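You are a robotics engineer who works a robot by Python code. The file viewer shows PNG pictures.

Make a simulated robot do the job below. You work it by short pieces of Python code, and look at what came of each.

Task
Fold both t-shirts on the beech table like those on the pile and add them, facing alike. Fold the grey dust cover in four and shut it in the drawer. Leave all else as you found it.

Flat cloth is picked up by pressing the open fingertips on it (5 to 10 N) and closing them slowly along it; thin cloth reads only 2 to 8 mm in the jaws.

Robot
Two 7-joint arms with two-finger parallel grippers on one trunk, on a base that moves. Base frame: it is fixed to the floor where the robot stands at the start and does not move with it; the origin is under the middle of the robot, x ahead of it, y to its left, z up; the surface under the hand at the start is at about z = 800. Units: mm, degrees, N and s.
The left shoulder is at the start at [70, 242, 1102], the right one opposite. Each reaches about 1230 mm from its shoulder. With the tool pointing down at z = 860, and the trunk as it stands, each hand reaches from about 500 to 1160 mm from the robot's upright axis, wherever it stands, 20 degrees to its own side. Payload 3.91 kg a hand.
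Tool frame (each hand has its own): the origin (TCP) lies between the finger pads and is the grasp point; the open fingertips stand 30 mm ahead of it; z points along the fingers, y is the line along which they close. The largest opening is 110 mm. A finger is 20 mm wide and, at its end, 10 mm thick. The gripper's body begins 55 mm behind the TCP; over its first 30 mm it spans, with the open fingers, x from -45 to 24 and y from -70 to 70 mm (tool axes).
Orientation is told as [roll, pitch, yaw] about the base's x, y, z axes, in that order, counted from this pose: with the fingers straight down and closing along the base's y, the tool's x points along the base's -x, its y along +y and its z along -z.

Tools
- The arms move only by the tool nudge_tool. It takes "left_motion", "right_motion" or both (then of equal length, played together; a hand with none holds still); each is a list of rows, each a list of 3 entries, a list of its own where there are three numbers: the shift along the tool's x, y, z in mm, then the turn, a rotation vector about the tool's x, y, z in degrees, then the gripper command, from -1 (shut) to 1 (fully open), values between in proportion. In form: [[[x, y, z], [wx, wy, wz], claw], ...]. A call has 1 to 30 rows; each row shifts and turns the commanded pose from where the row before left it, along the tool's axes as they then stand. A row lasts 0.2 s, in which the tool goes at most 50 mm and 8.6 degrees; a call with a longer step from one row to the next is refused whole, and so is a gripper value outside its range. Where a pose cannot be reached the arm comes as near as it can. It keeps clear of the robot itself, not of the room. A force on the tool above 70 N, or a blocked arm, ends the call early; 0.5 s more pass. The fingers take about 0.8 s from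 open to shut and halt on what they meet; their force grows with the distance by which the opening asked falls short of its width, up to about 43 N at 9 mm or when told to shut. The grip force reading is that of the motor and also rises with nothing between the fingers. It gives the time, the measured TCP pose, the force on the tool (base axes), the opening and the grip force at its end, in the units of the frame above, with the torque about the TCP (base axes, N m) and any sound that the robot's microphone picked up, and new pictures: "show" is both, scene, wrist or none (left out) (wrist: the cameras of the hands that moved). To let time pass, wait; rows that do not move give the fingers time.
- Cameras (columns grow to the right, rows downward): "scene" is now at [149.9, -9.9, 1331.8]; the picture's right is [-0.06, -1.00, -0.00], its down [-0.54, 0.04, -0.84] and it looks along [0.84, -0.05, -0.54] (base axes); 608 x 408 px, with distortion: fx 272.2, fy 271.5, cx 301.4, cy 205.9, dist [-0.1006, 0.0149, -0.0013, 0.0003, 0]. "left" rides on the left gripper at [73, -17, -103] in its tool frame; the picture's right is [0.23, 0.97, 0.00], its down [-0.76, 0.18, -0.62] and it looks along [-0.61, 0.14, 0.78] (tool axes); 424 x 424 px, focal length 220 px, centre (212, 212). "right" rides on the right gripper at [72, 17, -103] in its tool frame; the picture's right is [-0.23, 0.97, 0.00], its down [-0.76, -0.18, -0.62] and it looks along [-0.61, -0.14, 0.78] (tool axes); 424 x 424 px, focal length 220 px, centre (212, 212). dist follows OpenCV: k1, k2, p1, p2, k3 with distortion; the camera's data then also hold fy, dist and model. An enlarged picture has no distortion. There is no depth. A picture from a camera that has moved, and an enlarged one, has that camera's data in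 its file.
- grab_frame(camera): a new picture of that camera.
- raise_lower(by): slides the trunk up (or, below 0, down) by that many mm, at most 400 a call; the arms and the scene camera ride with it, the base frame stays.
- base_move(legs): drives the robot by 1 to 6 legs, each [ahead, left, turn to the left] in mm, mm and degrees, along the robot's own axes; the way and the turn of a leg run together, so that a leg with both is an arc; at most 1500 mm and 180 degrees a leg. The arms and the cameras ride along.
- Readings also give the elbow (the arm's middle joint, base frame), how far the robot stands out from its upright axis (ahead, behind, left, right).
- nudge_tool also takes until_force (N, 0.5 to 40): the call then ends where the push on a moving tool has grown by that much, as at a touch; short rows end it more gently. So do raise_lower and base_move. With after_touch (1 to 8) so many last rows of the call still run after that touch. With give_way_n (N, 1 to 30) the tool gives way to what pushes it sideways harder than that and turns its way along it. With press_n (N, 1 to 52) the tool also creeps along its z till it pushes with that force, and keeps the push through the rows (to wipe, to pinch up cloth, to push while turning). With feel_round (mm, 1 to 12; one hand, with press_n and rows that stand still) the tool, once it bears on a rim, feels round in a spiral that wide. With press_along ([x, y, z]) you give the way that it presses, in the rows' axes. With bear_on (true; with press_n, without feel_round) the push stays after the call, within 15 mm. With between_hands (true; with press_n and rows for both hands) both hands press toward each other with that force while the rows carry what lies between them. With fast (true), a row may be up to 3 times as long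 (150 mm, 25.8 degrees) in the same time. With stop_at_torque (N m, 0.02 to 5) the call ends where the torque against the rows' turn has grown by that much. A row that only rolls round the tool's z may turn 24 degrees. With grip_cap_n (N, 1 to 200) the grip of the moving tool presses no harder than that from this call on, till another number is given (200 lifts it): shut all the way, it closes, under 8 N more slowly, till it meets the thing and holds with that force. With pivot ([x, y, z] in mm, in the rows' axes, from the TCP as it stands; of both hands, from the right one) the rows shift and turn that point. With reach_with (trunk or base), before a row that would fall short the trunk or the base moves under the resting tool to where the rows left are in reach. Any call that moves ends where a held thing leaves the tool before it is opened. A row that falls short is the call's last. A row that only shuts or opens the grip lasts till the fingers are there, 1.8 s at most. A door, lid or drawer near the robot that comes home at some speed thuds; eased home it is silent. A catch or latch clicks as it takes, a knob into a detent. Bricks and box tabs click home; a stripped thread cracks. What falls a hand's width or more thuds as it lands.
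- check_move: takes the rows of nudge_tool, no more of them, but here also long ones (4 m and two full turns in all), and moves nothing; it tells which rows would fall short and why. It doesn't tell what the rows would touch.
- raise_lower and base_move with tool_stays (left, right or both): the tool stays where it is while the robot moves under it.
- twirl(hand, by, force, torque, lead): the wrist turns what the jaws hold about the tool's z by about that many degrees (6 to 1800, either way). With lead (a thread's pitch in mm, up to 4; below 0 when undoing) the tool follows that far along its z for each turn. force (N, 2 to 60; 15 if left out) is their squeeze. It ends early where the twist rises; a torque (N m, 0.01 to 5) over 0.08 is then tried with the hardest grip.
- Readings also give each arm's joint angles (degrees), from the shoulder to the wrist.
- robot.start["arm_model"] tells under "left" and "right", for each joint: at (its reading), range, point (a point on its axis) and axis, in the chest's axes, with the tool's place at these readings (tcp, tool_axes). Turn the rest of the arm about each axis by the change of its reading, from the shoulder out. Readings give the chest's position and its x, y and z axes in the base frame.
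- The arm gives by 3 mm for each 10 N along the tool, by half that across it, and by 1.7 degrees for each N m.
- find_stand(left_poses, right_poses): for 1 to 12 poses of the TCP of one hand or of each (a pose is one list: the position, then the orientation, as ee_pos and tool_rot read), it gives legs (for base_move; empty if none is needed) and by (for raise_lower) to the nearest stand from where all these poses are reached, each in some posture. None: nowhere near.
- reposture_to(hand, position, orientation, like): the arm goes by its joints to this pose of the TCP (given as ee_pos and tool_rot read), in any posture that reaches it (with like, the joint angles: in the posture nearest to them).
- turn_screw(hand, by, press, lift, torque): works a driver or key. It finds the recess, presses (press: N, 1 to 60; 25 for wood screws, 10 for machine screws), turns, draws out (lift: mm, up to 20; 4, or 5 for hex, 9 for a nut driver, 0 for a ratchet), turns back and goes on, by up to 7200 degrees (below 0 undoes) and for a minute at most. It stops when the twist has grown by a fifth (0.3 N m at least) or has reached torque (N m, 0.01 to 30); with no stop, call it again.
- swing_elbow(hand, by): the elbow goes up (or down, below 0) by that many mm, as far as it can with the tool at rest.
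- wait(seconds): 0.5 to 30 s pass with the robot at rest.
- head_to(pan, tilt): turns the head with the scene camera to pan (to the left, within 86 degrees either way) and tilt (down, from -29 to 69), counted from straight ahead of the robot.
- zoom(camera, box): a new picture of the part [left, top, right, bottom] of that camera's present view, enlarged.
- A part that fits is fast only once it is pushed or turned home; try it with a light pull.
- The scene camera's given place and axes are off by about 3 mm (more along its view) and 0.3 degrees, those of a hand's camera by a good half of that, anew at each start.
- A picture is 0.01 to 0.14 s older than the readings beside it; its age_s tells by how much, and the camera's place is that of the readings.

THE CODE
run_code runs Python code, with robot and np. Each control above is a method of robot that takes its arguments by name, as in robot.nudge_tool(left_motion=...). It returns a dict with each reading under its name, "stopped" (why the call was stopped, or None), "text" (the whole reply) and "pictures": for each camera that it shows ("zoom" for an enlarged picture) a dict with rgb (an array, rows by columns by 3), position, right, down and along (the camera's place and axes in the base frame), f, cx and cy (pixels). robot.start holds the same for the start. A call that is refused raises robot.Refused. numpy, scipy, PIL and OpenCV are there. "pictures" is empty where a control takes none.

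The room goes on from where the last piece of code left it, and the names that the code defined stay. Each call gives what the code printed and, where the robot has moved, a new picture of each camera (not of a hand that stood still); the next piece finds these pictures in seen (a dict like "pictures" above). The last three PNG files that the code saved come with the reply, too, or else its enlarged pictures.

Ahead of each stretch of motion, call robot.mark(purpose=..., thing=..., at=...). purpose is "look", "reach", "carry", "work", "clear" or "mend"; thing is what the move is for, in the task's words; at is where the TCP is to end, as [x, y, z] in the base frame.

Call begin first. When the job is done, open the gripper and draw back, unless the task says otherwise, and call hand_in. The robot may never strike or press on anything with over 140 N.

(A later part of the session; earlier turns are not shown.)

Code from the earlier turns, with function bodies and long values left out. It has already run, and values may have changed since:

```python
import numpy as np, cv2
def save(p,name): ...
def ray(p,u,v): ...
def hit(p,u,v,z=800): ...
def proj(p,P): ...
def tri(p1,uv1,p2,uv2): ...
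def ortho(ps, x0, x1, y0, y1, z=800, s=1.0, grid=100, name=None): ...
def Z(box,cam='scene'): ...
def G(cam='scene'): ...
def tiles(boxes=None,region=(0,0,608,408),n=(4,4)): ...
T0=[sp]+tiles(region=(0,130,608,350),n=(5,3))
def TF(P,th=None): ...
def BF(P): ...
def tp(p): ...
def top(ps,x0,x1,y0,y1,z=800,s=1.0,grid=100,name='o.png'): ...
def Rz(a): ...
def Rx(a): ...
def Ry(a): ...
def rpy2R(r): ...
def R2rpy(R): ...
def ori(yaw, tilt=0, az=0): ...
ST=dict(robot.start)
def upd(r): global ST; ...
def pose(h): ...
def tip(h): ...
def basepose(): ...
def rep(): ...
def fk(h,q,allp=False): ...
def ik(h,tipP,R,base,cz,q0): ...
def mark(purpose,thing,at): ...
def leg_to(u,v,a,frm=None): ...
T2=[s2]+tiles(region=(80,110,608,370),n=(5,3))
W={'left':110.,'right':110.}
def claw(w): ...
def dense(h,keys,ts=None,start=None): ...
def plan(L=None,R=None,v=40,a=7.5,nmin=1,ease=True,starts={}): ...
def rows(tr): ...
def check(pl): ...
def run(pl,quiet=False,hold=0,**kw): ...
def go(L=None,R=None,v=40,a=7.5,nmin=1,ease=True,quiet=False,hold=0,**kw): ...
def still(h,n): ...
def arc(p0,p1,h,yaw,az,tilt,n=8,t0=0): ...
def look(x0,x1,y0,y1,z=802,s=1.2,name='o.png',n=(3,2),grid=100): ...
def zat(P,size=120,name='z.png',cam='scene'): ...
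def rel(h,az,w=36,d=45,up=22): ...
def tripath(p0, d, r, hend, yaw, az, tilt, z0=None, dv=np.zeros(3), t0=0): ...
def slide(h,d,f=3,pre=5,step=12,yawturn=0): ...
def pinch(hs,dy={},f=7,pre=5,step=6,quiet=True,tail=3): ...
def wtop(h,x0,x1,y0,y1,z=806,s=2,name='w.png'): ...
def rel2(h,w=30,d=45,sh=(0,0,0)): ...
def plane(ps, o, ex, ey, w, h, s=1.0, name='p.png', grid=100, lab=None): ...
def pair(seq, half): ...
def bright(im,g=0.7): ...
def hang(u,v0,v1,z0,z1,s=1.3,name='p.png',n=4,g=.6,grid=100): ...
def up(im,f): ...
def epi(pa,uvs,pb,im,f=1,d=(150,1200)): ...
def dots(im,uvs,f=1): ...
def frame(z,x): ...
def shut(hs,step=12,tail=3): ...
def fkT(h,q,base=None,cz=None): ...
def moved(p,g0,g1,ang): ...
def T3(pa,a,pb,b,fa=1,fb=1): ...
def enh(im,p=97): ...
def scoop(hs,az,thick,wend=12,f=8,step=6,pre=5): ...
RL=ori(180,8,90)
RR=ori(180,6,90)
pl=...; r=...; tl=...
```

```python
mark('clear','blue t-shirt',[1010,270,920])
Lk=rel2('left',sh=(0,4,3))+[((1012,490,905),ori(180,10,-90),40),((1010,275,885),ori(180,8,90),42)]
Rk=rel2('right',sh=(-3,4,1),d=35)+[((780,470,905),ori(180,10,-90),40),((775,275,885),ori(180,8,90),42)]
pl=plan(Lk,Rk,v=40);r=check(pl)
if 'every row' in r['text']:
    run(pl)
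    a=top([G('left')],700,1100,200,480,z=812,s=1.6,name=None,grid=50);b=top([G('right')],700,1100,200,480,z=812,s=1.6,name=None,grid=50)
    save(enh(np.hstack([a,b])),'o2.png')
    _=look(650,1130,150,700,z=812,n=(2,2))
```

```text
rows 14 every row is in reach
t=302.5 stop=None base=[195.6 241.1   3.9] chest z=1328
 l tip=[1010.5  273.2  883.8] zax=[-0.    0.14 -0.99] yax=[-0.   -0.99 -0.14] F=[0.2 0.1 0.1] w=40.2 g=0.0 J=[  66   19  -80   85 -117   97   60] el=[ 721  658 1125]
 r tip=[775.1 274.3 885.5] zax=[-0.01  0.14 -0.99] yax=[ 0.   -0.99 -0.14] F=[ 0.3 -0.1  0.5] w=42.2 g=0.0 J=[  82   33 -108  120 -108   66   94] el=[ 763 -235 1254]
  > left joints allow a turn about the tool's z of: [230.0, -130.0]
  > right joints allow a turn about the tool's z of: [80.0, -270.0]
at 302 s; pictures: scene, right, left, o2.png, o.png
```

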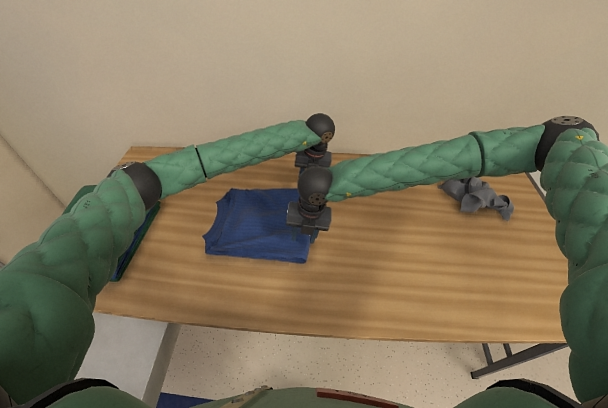

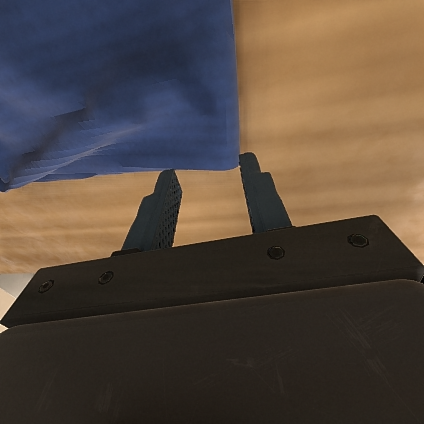

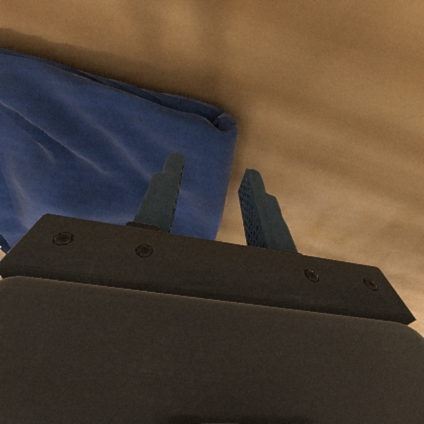

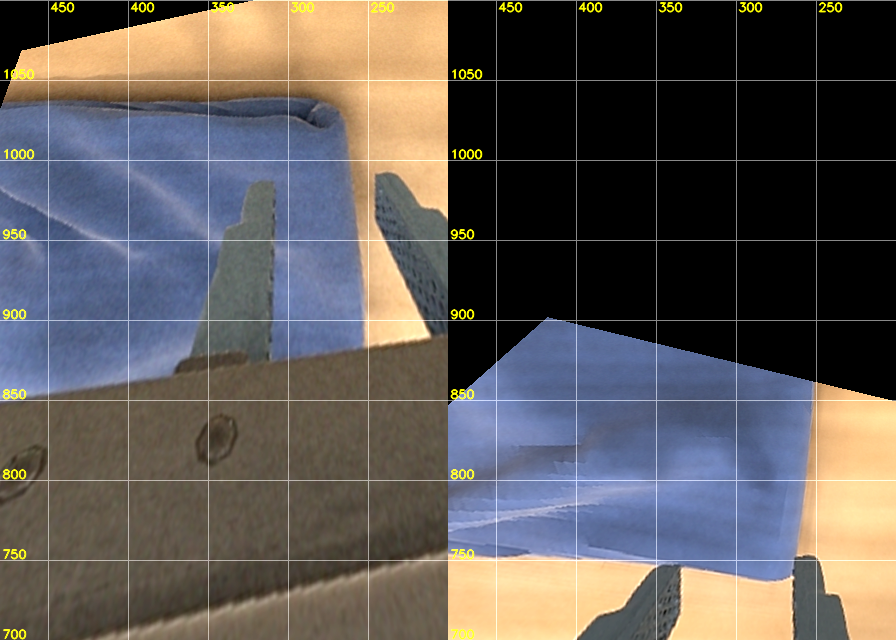

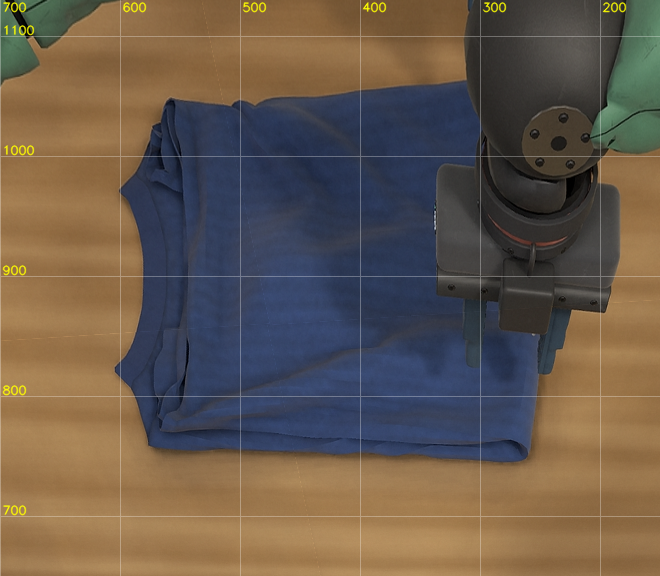

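```python
Rs_=ori(180,10.3,90)
mark('reach','blue t-shirt, crease',[1008,276,836])
go([((1008,272,818),Rs_,42)],[((769,271,818),Rs_,42)],v=30,quiet=True)
scoop(['left','right'],90,9.3,f=9,pre=7)
if ST['stopped']:
    upd(robot.nudge_tool(left_motion=[[[0,0,0],[0,0,0],-1]]*3,right_motion=[[[0,0,0],[0,0,0],-1]]*3));W['left']=W['right']=0.;rep()
save(np.hstack([up(enh(Z([140,80,290,230],'left')['rgb']),1.3),up(enh(Z([140,80,290,230],'right')['rgb']),1.3)]),'z.png')
```

```text
pressed {'left': (array([1008. ,  273.4,  805.4]), [0.0, 0.5, 6.6]), 'right': (array([769.2, 273.4, 804.7]), [0.0, -4.2, 6.9])}
t=308.5 stop=None base=[195.6 241.1   3.9] chest z=1328
 l tip=[1007.6  288.5  807.1] zax=[ 0.    0.43 -0.9 ] yax=[-0.   -0.9  -0.43] F=[-0.1  0.7 10.4] w=7.6 g=37.9 J=[  66   14  -89   77 -124  102   61] el=[ 730  608 1113]
 r tip=[770.1 289.1 805.5] zax=[ 0.01  0.42 -0.91] yax=[ 0.   -0.91 -0.42] F=[ 0.8 -1.4  8.9] w=8.4 g=38.1 J=[  71   38 -107  117 -118   48   90] el=[ 721 -274 1175]
  > left joints allow a turn about the tool's z of: [240.0, -130.0]
  > right joints allow a turn about the tool's z of: [140.0, -300.0]
at 309 s; pictures: scene, right, left, z.png
```

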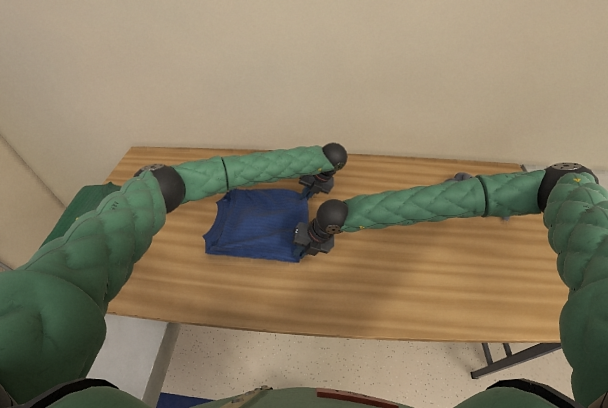

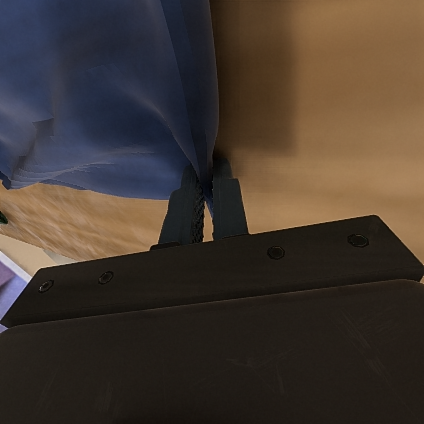

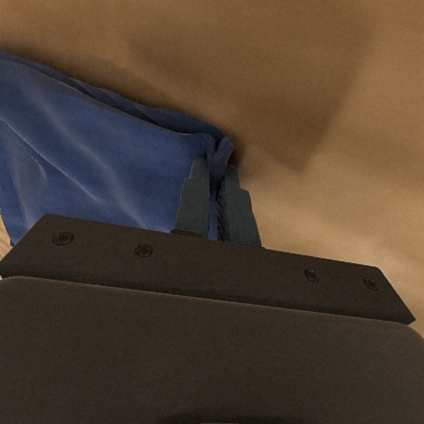

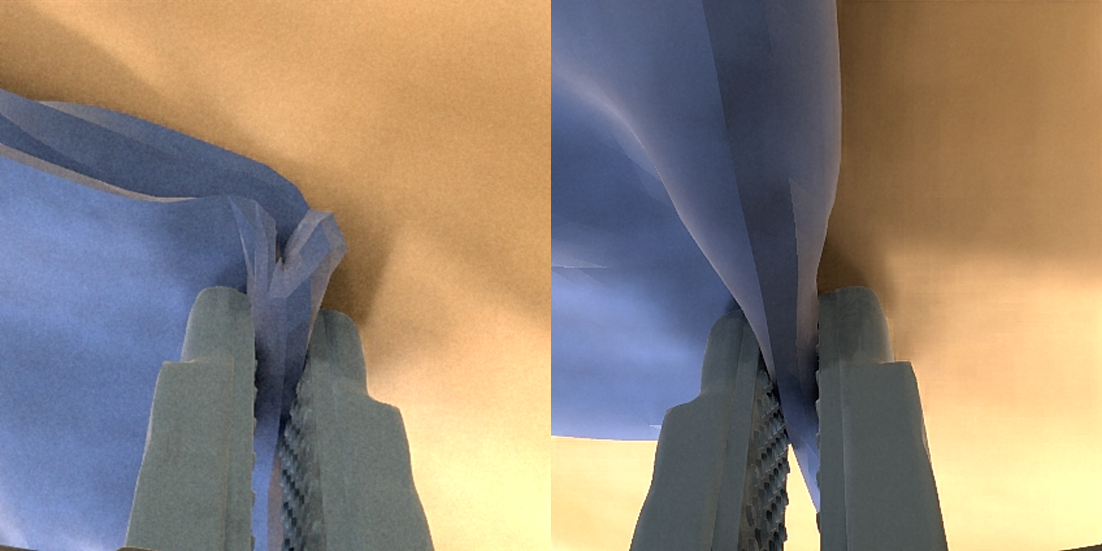

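```python
uL,uR=tip('left')[0],tip('right')[0]
pl=plan([((uL,325,880),ori(180,20,90)),((uL,560,1130),ori(180,10,90))],[((uR,325,880),ori(180,20,90)),((uR,560,1130),ori(180,10,90))],v=32);r=check(pl)
if 'every row' in r['text']:
    mark('carry','blue t-shirt',[uL,555,1260]);run(pl,quiet=True)
    if not ST['stopped']: upd(robot.raise_lower(by=100))
    if not ST['stopped']: upd(robot.base_move(legs=[leg_to(178,305,32)],tool_stays='both'))
    rep()
    save(enh(zat([890,560,1050],200,None)['rgb']),'z.png')
```

```text
rows 15 every row is in reach
t=319.1 stop=None base=[176.7 303.6  31.9] chest z=1434
 l tip=[1007.6  565.9 1225.5] zax=[-0.    0.17 -0.99] yax=[ 0.   -0.99 -0.17] F=[-0.1  0.8 -0.4] w=7.1 g=35.7 J=[  87    1  -84   72 -103  101   38] el=[ 582  808 1411]
 r tip=[ 769.   564.9 1225.9] zax=[-0.    0.17 -0.99] yax=[ 0.   -0.99 -0.17] F=[ 0.1  0.2 -0.2] w=7.8 g=34.5 J=[ 94  46 -93 125 -92  79 111] el=[ 897   43 1464]
at 319 s; pictures: scene, right, left, z.png
```

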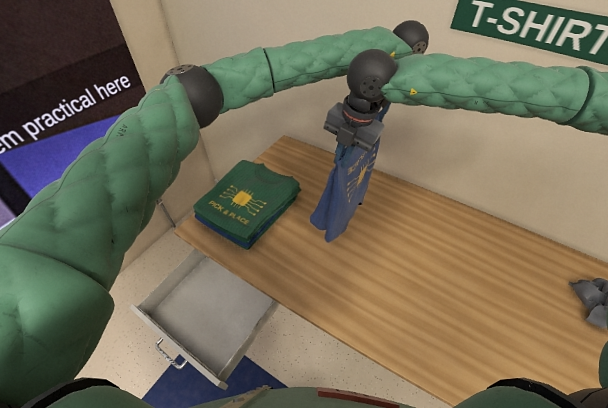

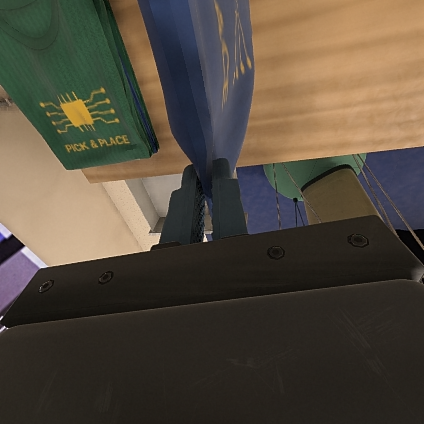

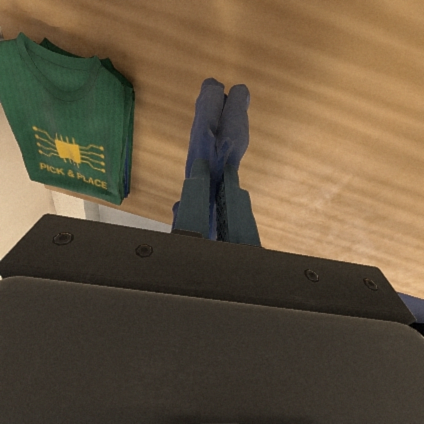

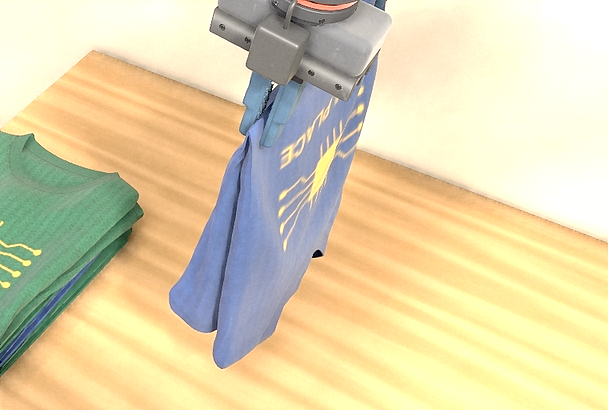

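```python
zs=zat([810,957,865],140,None);zs=Z([180,145,320,255]);zl=Z([0,20,150,220],'left')
ims=[]
for zz in [868,882]:
    ims.append(np.hstack([top([zs],600,1040,780,1140,z=zz,s=1.1,name=None,grid=50),top([zl],600,1040,780,1140,z=zz,s=1.1,name=None,grid=50),top([G('right')],600,1040,780,1140,z=zz,s=1.1,name=None,grid=50)]))
save(bright(np.vstack(ims),.7),'o.png')
```

```text
at 321 s; pictures: o.png
```

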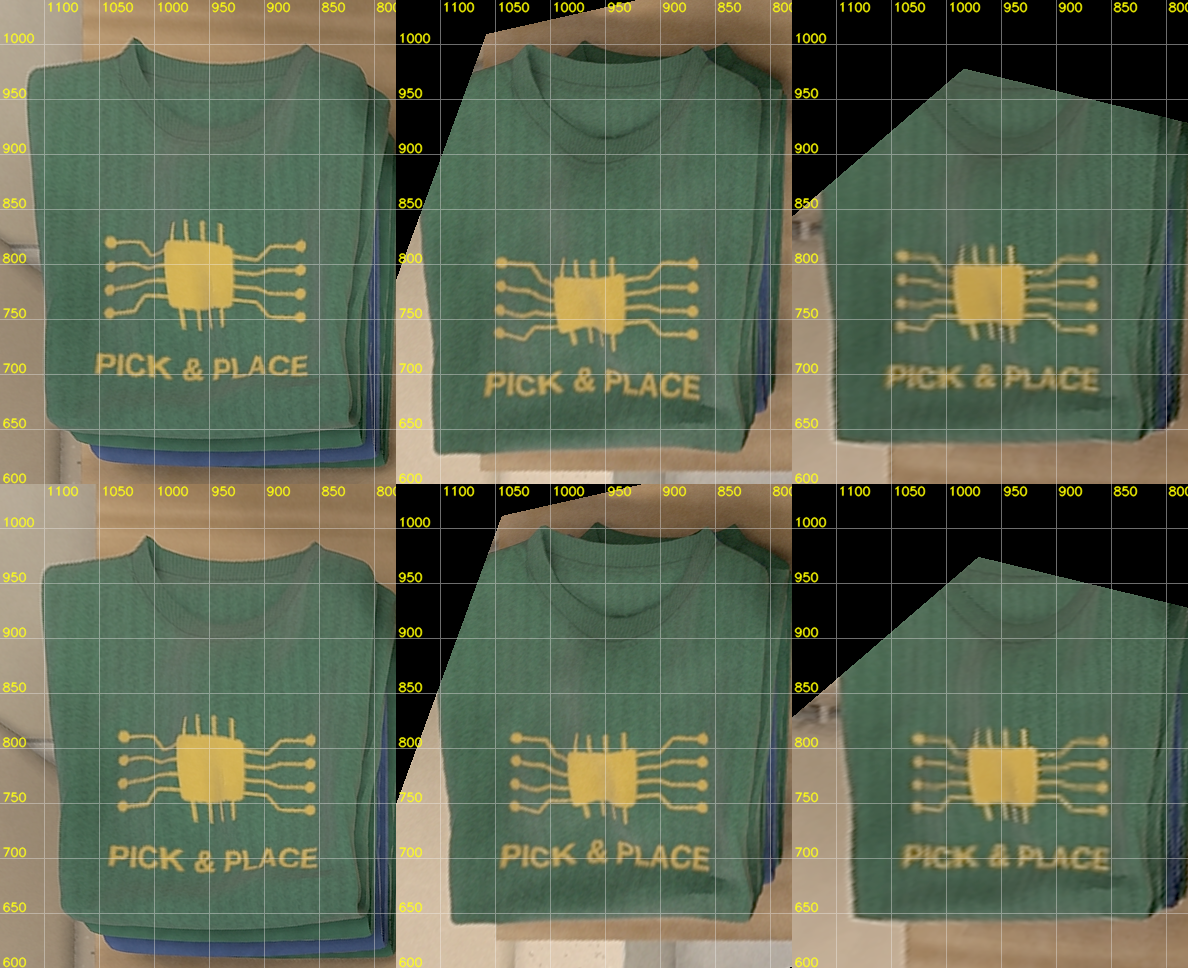

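```python
def pair(seq,half,yo=0):
    Lk=[];Rk=[]
    for c,psi,t in seq:
        e=np.array([np.cos(np.radians(psi)),np.sin(np.radians(psi)),0]);R=ori(psi+yo,t,psi-90)
        Lk.append((np.array(c,float)+half*e,R));Rk.append((np.array(c,float)-half*e,R))
    return Lk,Rk
half=np.linalg.norm(tip('left')-tip('right'))/2;print(half)
seq=[((915,620,1242),15,-5),((945,690,1255),30,0),((975,765,1262),45,5),((1005,840,1260),60,10),((1030,912,1248),75,16),((1045,955,1220),90,22)]
seq2=[((1040,955,1180),90,24),((965,955,1170),90,25),((902,955,1130),90,27),((790,955,1025),90,32),((672,955,910),90,38)]
r=check(plan(*pair(seq+seq2,half,180),v=30))
pl=plan(*pair(seq,half,180),v=30)
if 'every row' in r['text']:
    mark('carry','blue t-shirt',[1034,1074,1248]);run(pl)
    save(enh(plane([G(),Z([230,40,370,134]),Z([220,100,360,194])],(1030,1150,1280),(0,-1,0),(0,0,-1),400,470,s=1.4,grid=50,name=None)),'p.png')
```

```text
119.26778325983621
rows 37 every row is in reach
t=325.3 stop=None base=[176.8 303.5  31.9] chest z=1433
 l tip=[1043.9 1076.1 1219.1] zax=[ 0.38 -0.   -0.93] yax=[0.93 0.   0.38] F=[ 0.3  0.7 -0.7] w=6.6 g=34.2 J=[  83   21  -72   46 -102   74   81] el=[ 459  957 1387]
 r tip=[1044.9  837.4 1220. ] zax=[ 0.38 -0.01 -0.93] yax=[ 0.93 -0.    0.38] F=[-0.4  0.1 -0.2] w=7.2 g=32.3 J=[  97   14 -102   68 -103   82   -2] el=[ 865  336 1489]
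  > left joints allow a turn about the tool's z of: [250.0, -90.0]
  > right joints allow a turn about the tool's z of: [180.0, -160.0]
at 326 s; pictures: scene, right, left, p.png
```

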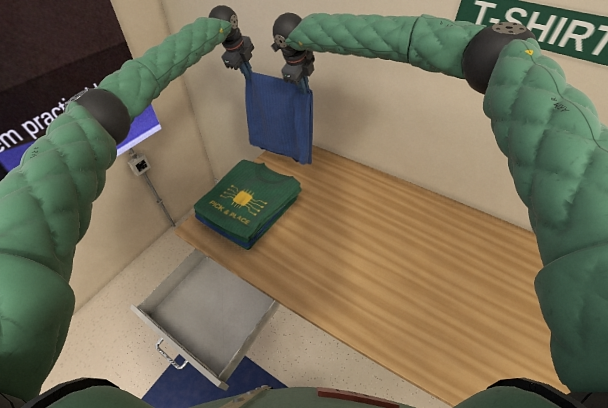

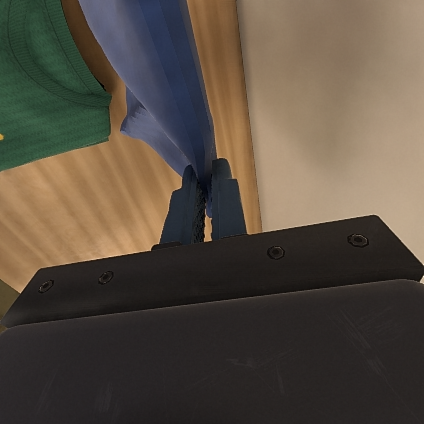

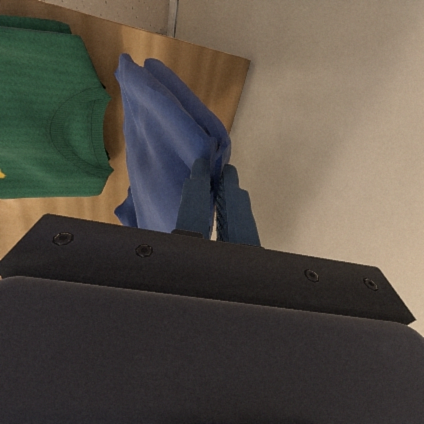

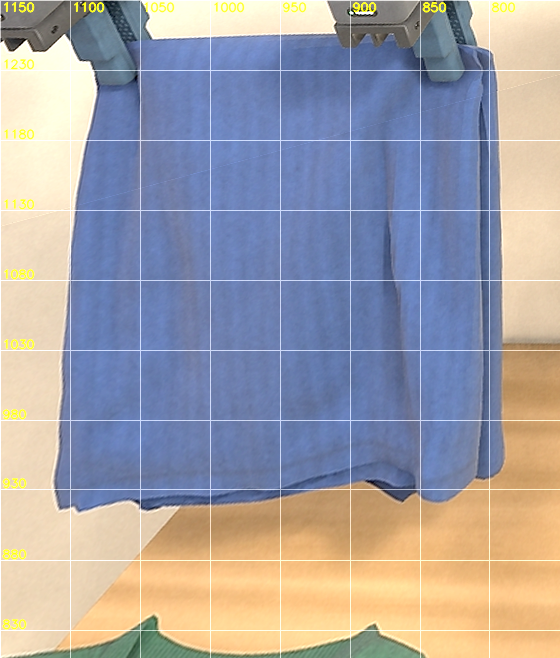

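```python
seq2=[((1040,955,1170),90,24),((965,955,1158),90,25),((902,955,1120),90,27),((790,955,1020),90,32),((672,955,910),90,38)]
pl=plan(*pair(seq2,half,180),v=24);r=check(pl)
if 'every row' in r['text']:
    mark('carry','blue t-shirt',[654,1074,934]);run(pl)
    _=look(560,1100,760,1200,z=905,s=1.5,n=(2,2),grid=50)
```

```text
rows 23 every row is in reach
t=331.7 stop=None base=[176.8 303.5  31.9] chest z=1434
 l tip=[ 671.2 1076.1  911.7] zax=[ 0.62  0.01 -0.79] yax=[ 0.79 -0.    0.62] F=[0.5 0.2 0.2] w=6.6 g=34.0 J=[  47   61  -70   96 -116   36   95] el=[  53 1053 1245]
 r tip=[671.1 836.2 910.2] zax=[ 0.61  0.01 -0.79] yax=[ 0.79 -0.    0.61] F=[ 0.2 -0.1  0.2] w=7.1 g=32.0 J=[  80   -2 -118   90 -130   89   47] el=[ 784  463 1327]
  > left joints allow a turn about the tool's z of: [330.0, -140.0]
  > right joints allow a turn about the tool's z of: [150.0, -230.0]
at 332 s; pictures: scene, right, left, o.png
```

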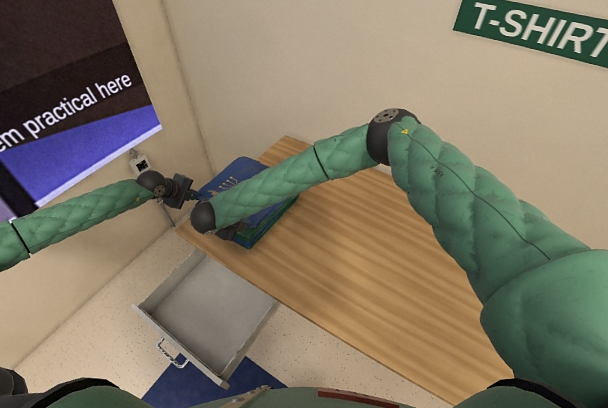

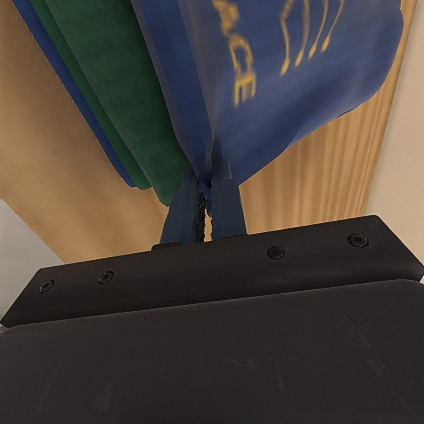

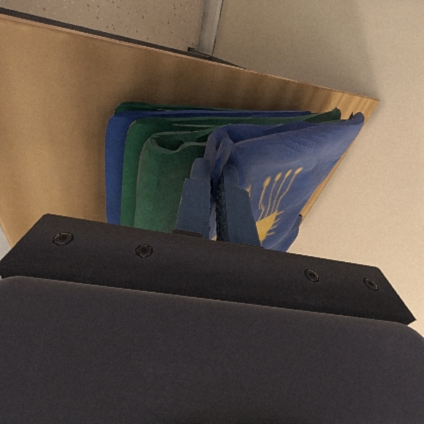

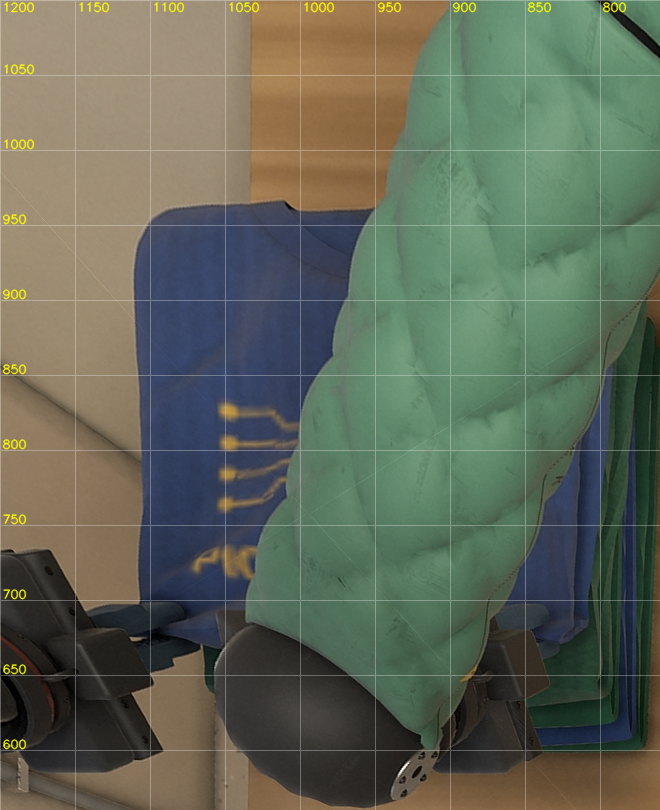

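```python
mark('carry','blue t-shirt',[635,1074,930])
go(*pair([((653,955,907),90,40)],half,180),v=10,quiet=True)
mark('clear','blue t-shirt',[600,900,1050])
Lk=rel2('left',w=34,d=45)[1:]+[((560,1020,1010),ori(250,20,0),60)]
Rk=rel2('right',w=34,d=45)[1:]+[((600,520,1010),ori(250,20,0),60)]
pl=plan(Lk,Rk,v=40);r=check(pl)
if 'every row' in r['text']:
    run(pl)
    _=look(560,1100,760,1200,z=905,s=1.5,n=(2,2),grid=50)
    _=zat([810,957,880],130)
```

```text
rows 13 every row is in reach
t=337.4 stop=None base=[176.8 303.5  31.9] chest z=1434
 l tip=[ 560.3 1019.8 1010.7] zax=[ 0.34 -0.   -0.94] yax=[ 0.88 -0.34  0.32] F=[-0.1  0.6  0. ] w=59.6 g=0.0 J=[  55   71  -73  114 -111   60   82] el=[  -9 1066 1325]
 r tip=[ 600.8  518.8 1010.1] zax=[ 0.35 -0.   -0.94] yax=[ 0.88 -0.34  0.33] F=[-0.1 -0.   0.4] w=61.0 g=0.1 J=[  80   28 -112  136 -128   95   75] el=[ 894  202 1337]
  > left joints allow a turn about the tool's z of: [250.0, -90.0]
  > right joints allow a turn about the tool's z of: [120.0, -270.0]
at 337 s; pictures: scene, right, left, o.png, z.png
```

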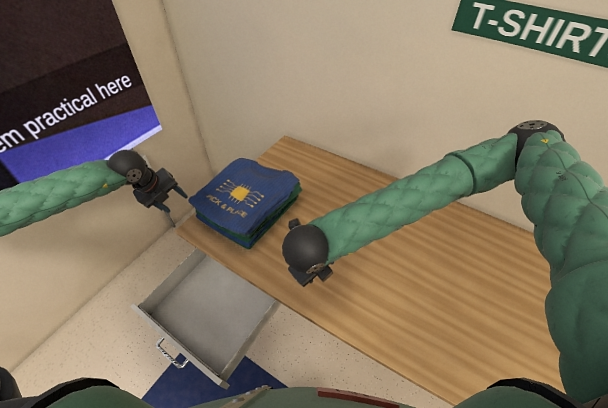

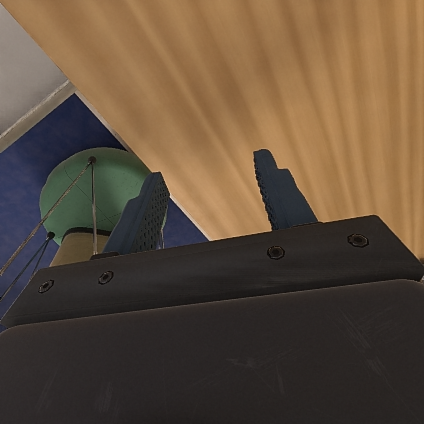

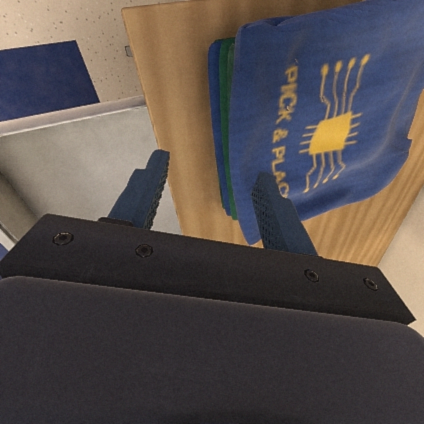

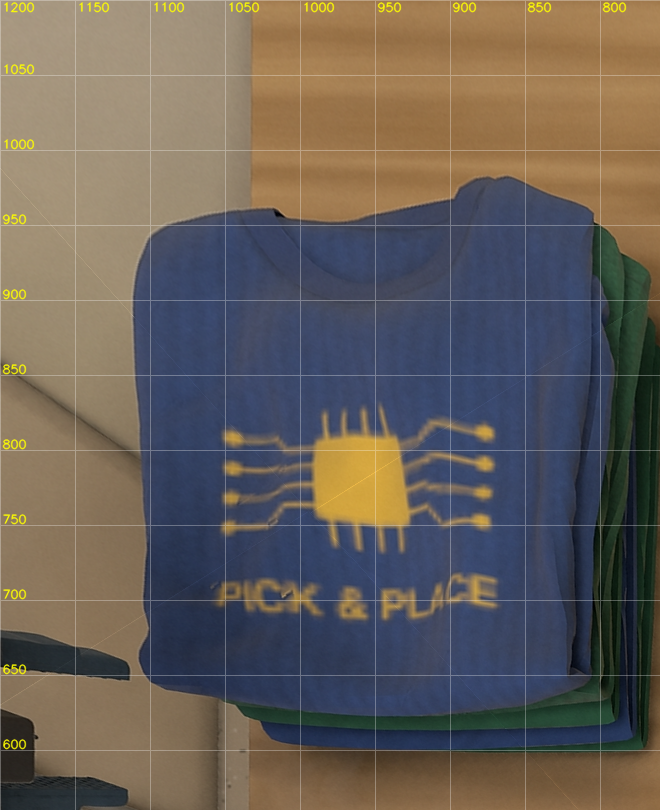

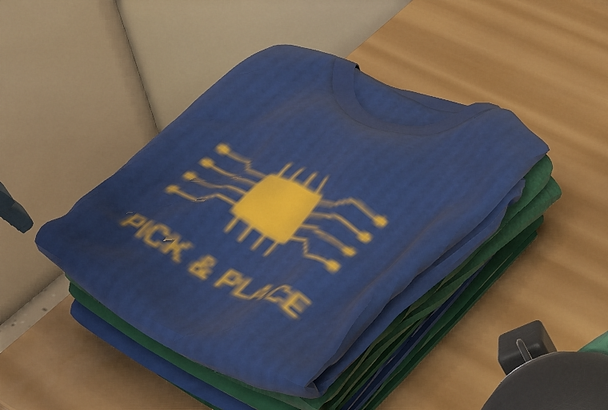

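```python
s5=G();D5=[s5,Z([120,240,290,354]),Z([120,290,290,404])];wl5=G('left')
mark('reach','grey dust cover',[660,-110,1040])
upd(robot.base_move(legs=[leg_to(185,-70,0)]));rep()
```

```text
t=340.4 stop=None base=[182.7 -62.3  -0.7] chest z=1434
 l tip=[ 890.5  330.2 1011.2] zax=[ 0.29 -0.18 -0.94] yax=[ 0.56 -0.76  0.32] F=[ 0.3  0.7 -0.3] w=59.6 g=0.0 J=[  55   71  -73  114 -111   60   82] el=[ 436  676 1325]
 r tip=[ 654.7 -113.9 1009.7] zax=[ 0.29 -0.19 -0.94] yax=[ 0.56 -0.76  0.33] F=[-0.5 -0.3  0.4] w=61.0 g=0.0 J=[  80   28 -112  136 -128   95   75] el=[ 731 -538 1337]
at 340 s; pictures: scene, right, left, 538_zoom.png, 539_zoom.png
```

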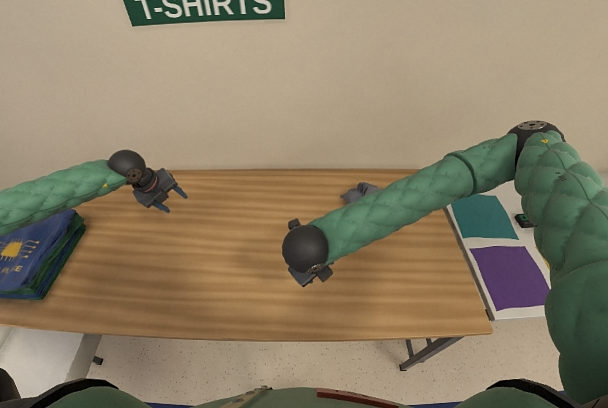

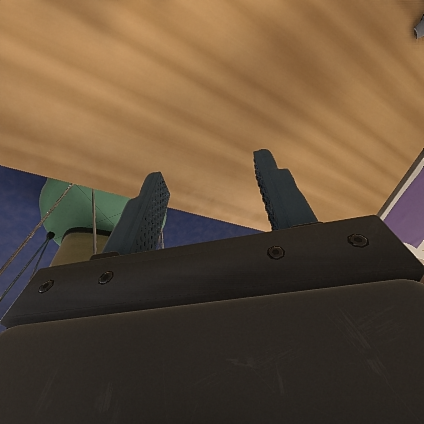

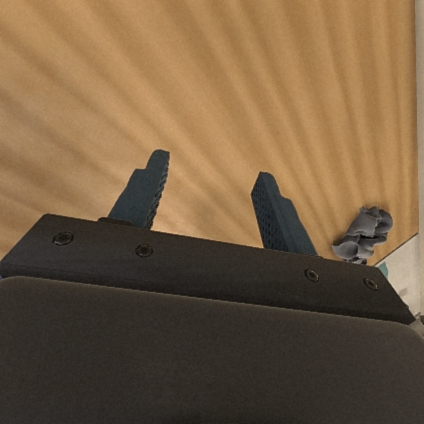

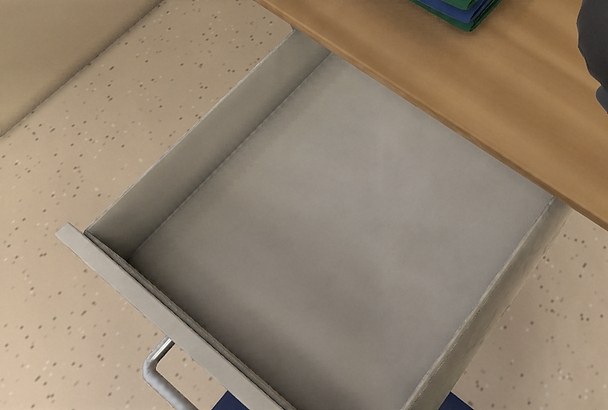

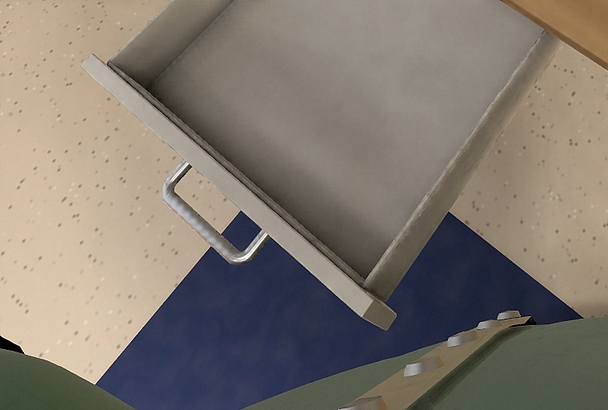

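```python
pl=plan(R=[((1050,-330,1030),ori(255),40)],v=42);r=check(pl)
if 'every row' in r['text']:
    mark('reach','grey dust cover',[1050,-330,1060]);run(pl)
    zc=zat([1090,-375,820],90,None);save(up(bright(zc['rgb'],.7),1.6),'z.png')
    save(bright(top([G('right')],930,1260,-560,-200,z=815,s=2.4,name=None,grid=50),.7),'o.png')
```

```text
rows 13 every row is in reach
t=343.5 stop=None base=[182.7 -62.   -0.7] chest z=1434
 l tip=[ 890.6  331.2 1010.8] zax=[ 0.29 -0.18 -0.94] yax=[ 0.56 -0.76  0.32] F=[ 0.3  0.4 -0.1] w=59.6 g=0.1 J=[  55   71  -73  114 -111   60   82] el=[ 435  677 1326]
 r tip=[1050.6 -328.7 1030.5] zax=[-0.  0. -1.] yax=[ 0.97 -0.26 -0.  ] F=[0.1 0.1 0.3] w=41.0 g=0.1 J=[  90   41 -109   86  -89   71  -30] el=[ 679 -639 1420]
  > right joints allow a turn about the tool's z of: [200.0, -140.0]
at 343 s; pictures: scene, right, z.png, o.png
```

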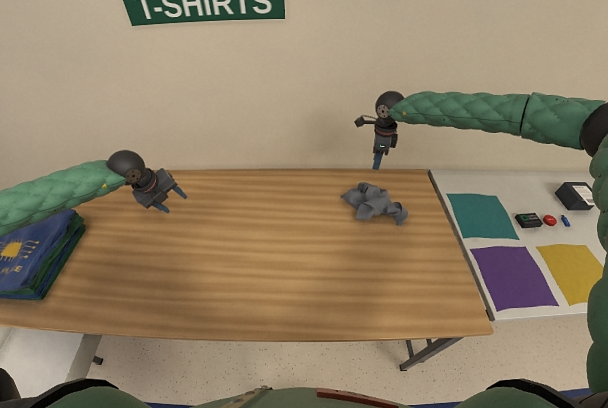

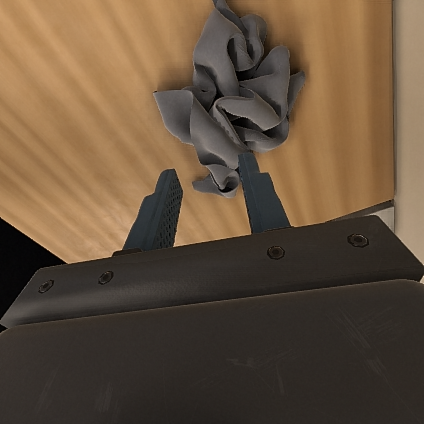

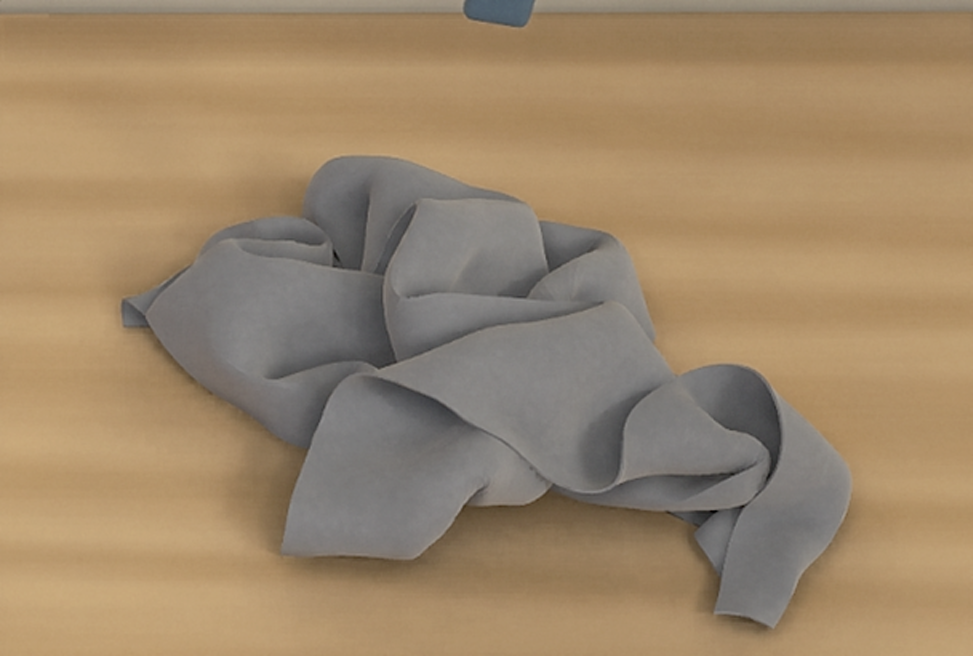

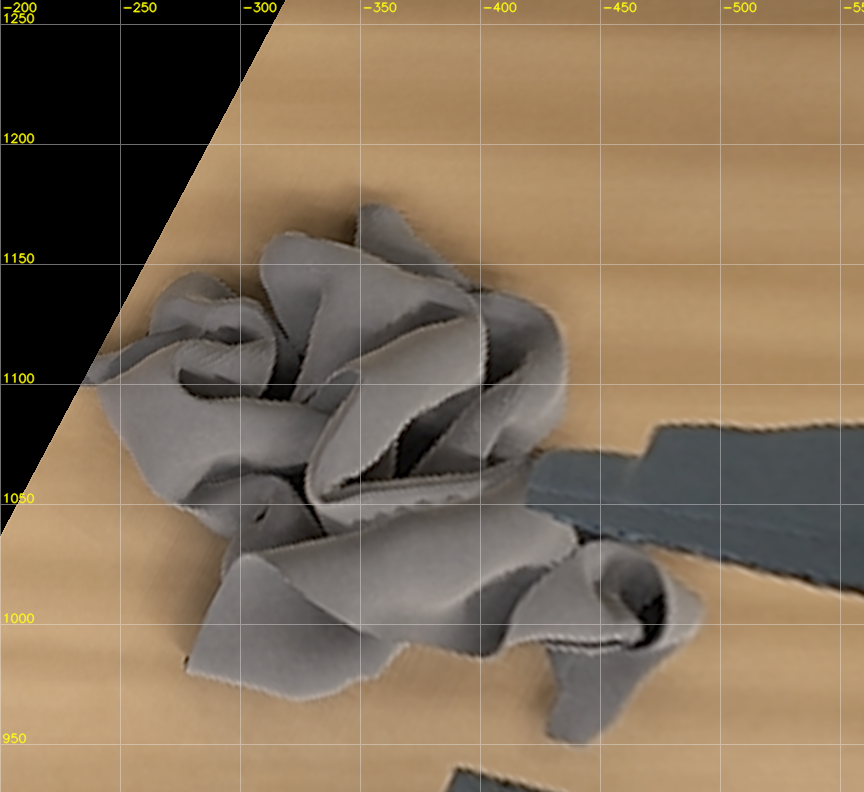

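```python
def gen(im): 
    g=im.astype(float);return np.clip(255*((g-20).clip(0)/150)**0.8,0,255).astype(np.uint8)
a=Z([140,70,230,160],'right');b=Z([180,140,260,220],'right')
save(np.hstack([up(gen(a['rgb']),1.5),up(gen(b['rgb']),1.5)]),'z.png')
save(np.vstack([np.hstack([gen(top(T,930,1080,-520,-250,z=815,s=2.6,name=None,grid=0)) for T in TT]) for TT in [(T0,T2)]]),'o.png')
save(up(gen(Z([350,195,410,235])['rgb']),1.6),'z2.png')
```

```text
at 343 s; pictures: z.png, o.png, z2.png
```

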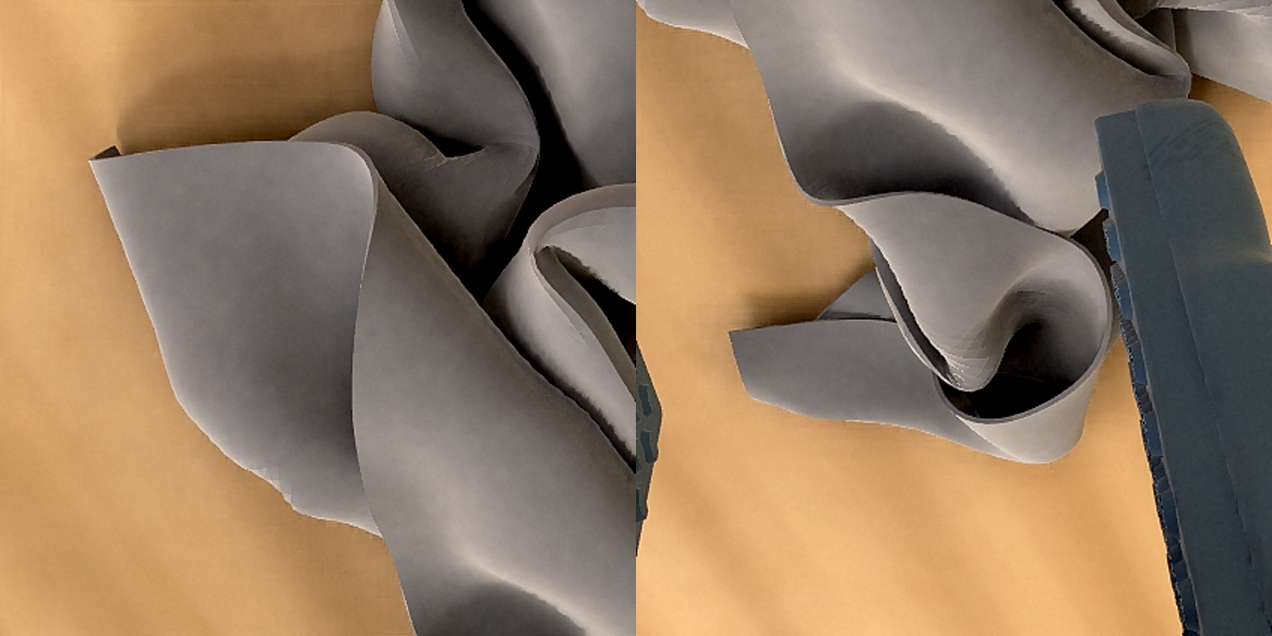

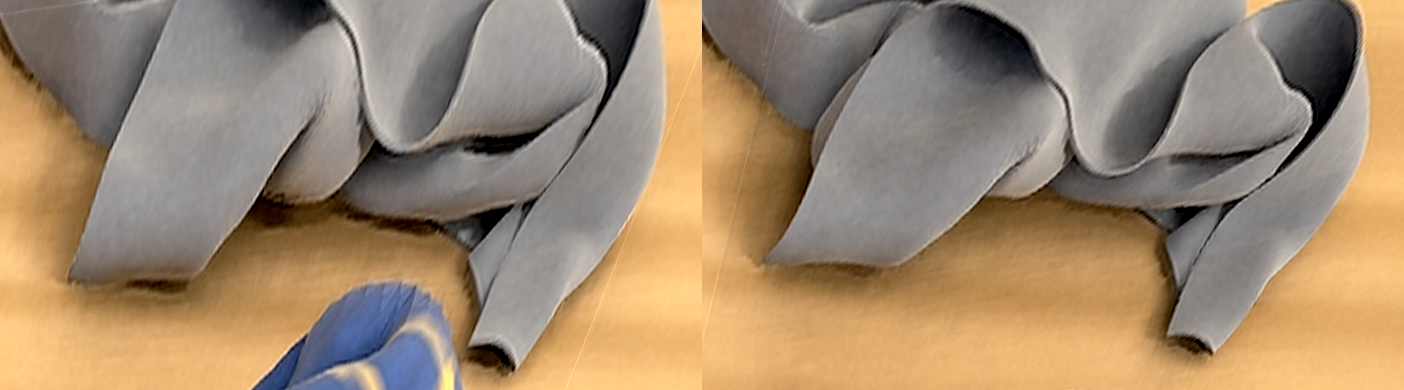

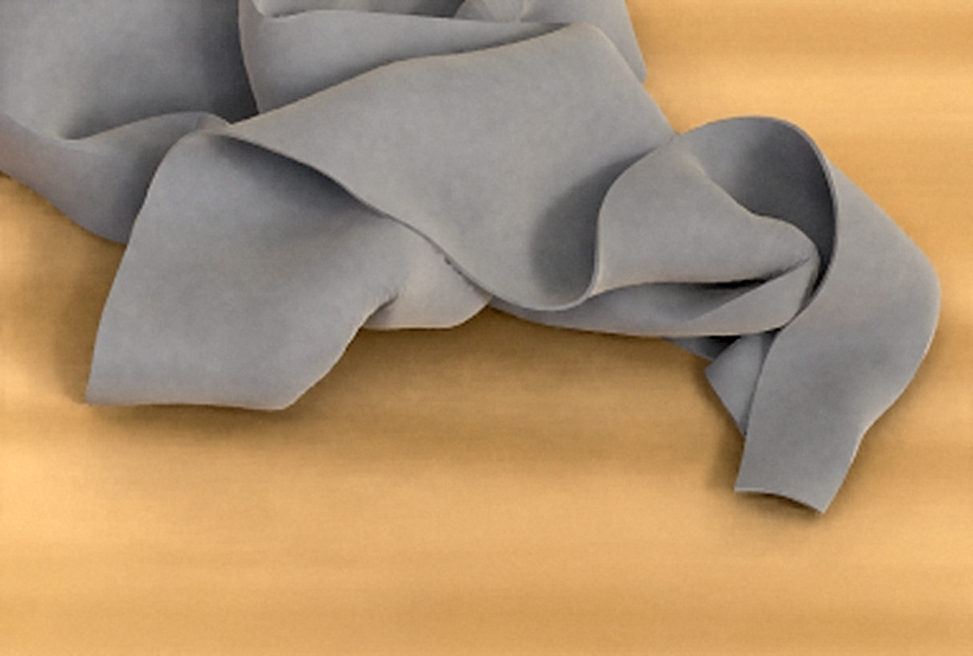

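```python
zs=Z([350,195,410,235])
print('A',T3(a,(90,160),zs,(87,403),1.5,1.6),'A2',T3(a,(178,398),zs,(290,405),1.5,1.6),'Atop',T3(a,(362,148),zs,(205,127),1.5,1.6))
print('B1',T3(b,(729-636,331),zs,(736,490),1.5,1.6),'B2',T3(b,(748-636,398),zs,(823,512),1.5,1.6),'B3',T3(b,(935-636,375),zs,(785,325),1.5,1.6))
```

```text
A (array([ 980.3, -279.2,  815.9]), np.float64(3.4)) A2 (array([ 971.6, -324.9,  825.2]), np.float64(5.3)) Atop (array([1034.7, -304.1,  856.8]), np.float64(14.9))
B1 (array([ 952.7, -431.7,  813.5]), np.float64(6.1)) B2 (array([ 946.6, -450.9,  812.1]), np.float64(7.4)) B3 (array([ 993.6, -453. ,  827.7]), np.float64(0.0))
at 343 s; pictures: 552_zoom.png
```

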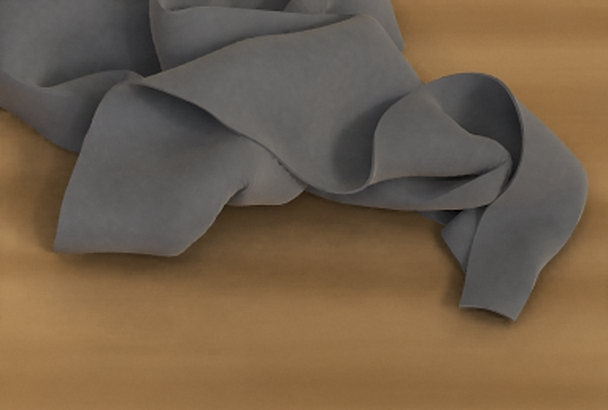

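```python
pl=plan([((950,0,980),ori(262,10,-30),44),((985,-200,900),ori(270,8,-90),44)],[((975,-430,900),ori(190),46),((963,-438,818),ori(180),46)],v=42);r=check(pl)
if 'every row' in r['text']:
    mark('reach','grey dust cover, corner',[963,-438,832]);run(pl,quiet=True)
    save(gen(G('right')['rgb']),'z.png')
    pinch(['right'],{'right':0},f=4,pre=7)
```

```text
rows 16 every row is in reach
pressed {'right': (array([ 963.8, -439.6,  808.5]), [0.2, -0.3, 0.2])}
t=353.3 stop=None base=[182.7 -62.   -0.7] chest z=1434
 l tip=[ 986.1 -200.7  899.6] zax=[-0.   -0.13 -0.99] yax=[ 1.  0. -0.] F=[ 0.3  0.4 -0.2] w=43.6 g=0.0 J=[  56   12  -74   78 -120   83  151] el=[ 708  254 1147]
 r tip=[ 963.7 -438.9  801.4] zax=[ 0. -0. -1.] yax=[-0. -1.  0.] F=[ 1.  -0.6  4.9] w=0.0 g=30.4 J=[  74   47 -112   84 -100   56   42] el=[ 622 -682 1315]
  > right joints allow a turn about the tool's z of: [130.0, -210.0]
at 353 s; pictures: scene, right, left, z.png
```

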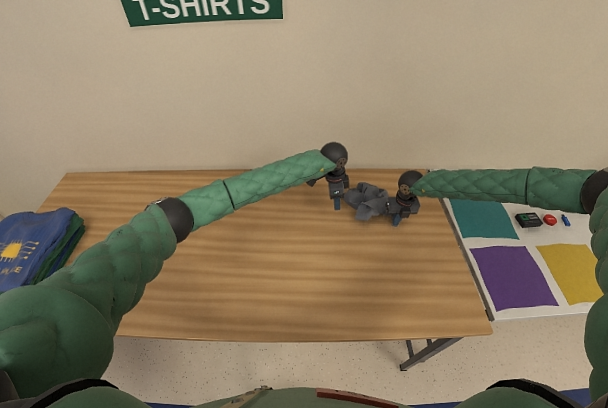

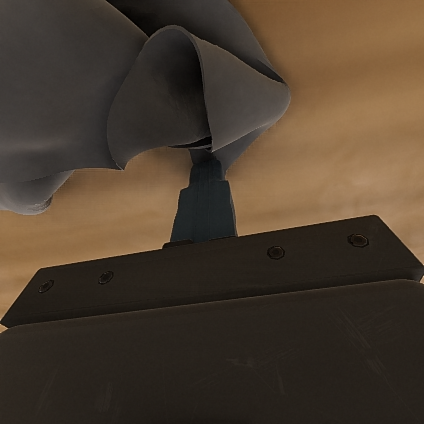

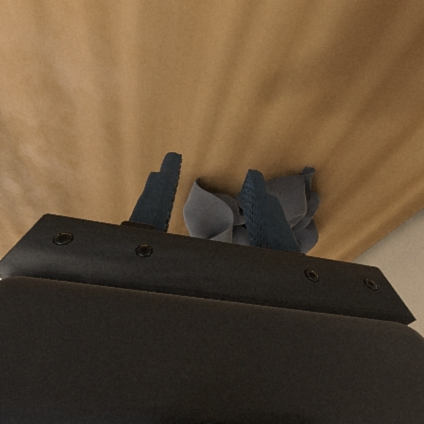

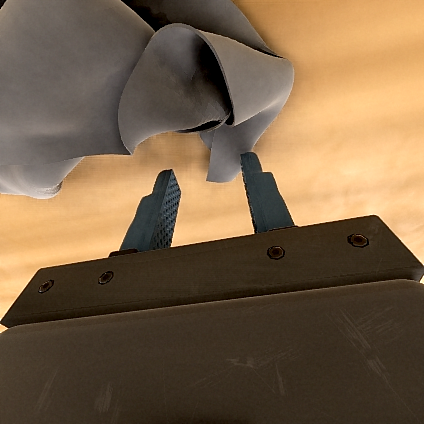

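```python
mark('work','grey dust cover, corner',[945,-475,890])
go(R=[((955,-455,835),ori(190)),((945,-480,860),ori(205,8,90))],v=20)
save(up(gen(Z([160,150,280,250],'left')['rgb']),1.6),'z.png')
save(up(gen(zat([1040,-390,820],100,None)['rgb']),1.4),'z2.png')
```

```text
t=355.5 stop=None base=[182.7 -62.1  -0.7] chest z=1434
 l tip=[ 985.6 -200.9  899.5] zax=[-0.   -0.13 -0.99] yax=[ 1.  0. -0.] F=[ 0.4  0.3 -0.3] w=43.6 g=0.0 J=[  56   12  -74   78 -120   83  151] el=[ 708  255 1147]
 r tip=[ 943.8 -479.7  858.4] zax=[-0.    0.14 -0.99] yax=[ 0.42 -0.9  -0.13] F=[0.2 0.1 0.1] w=0.0 g=30.1 J=[  76   56 -109   89  -91   55    8] el=[ 568 -736 1342]
  > right joints allow a turn about the tool's z of: [160.0, -170.0]
at 356 s; pictures: scene, right, z.png, z2.png
```

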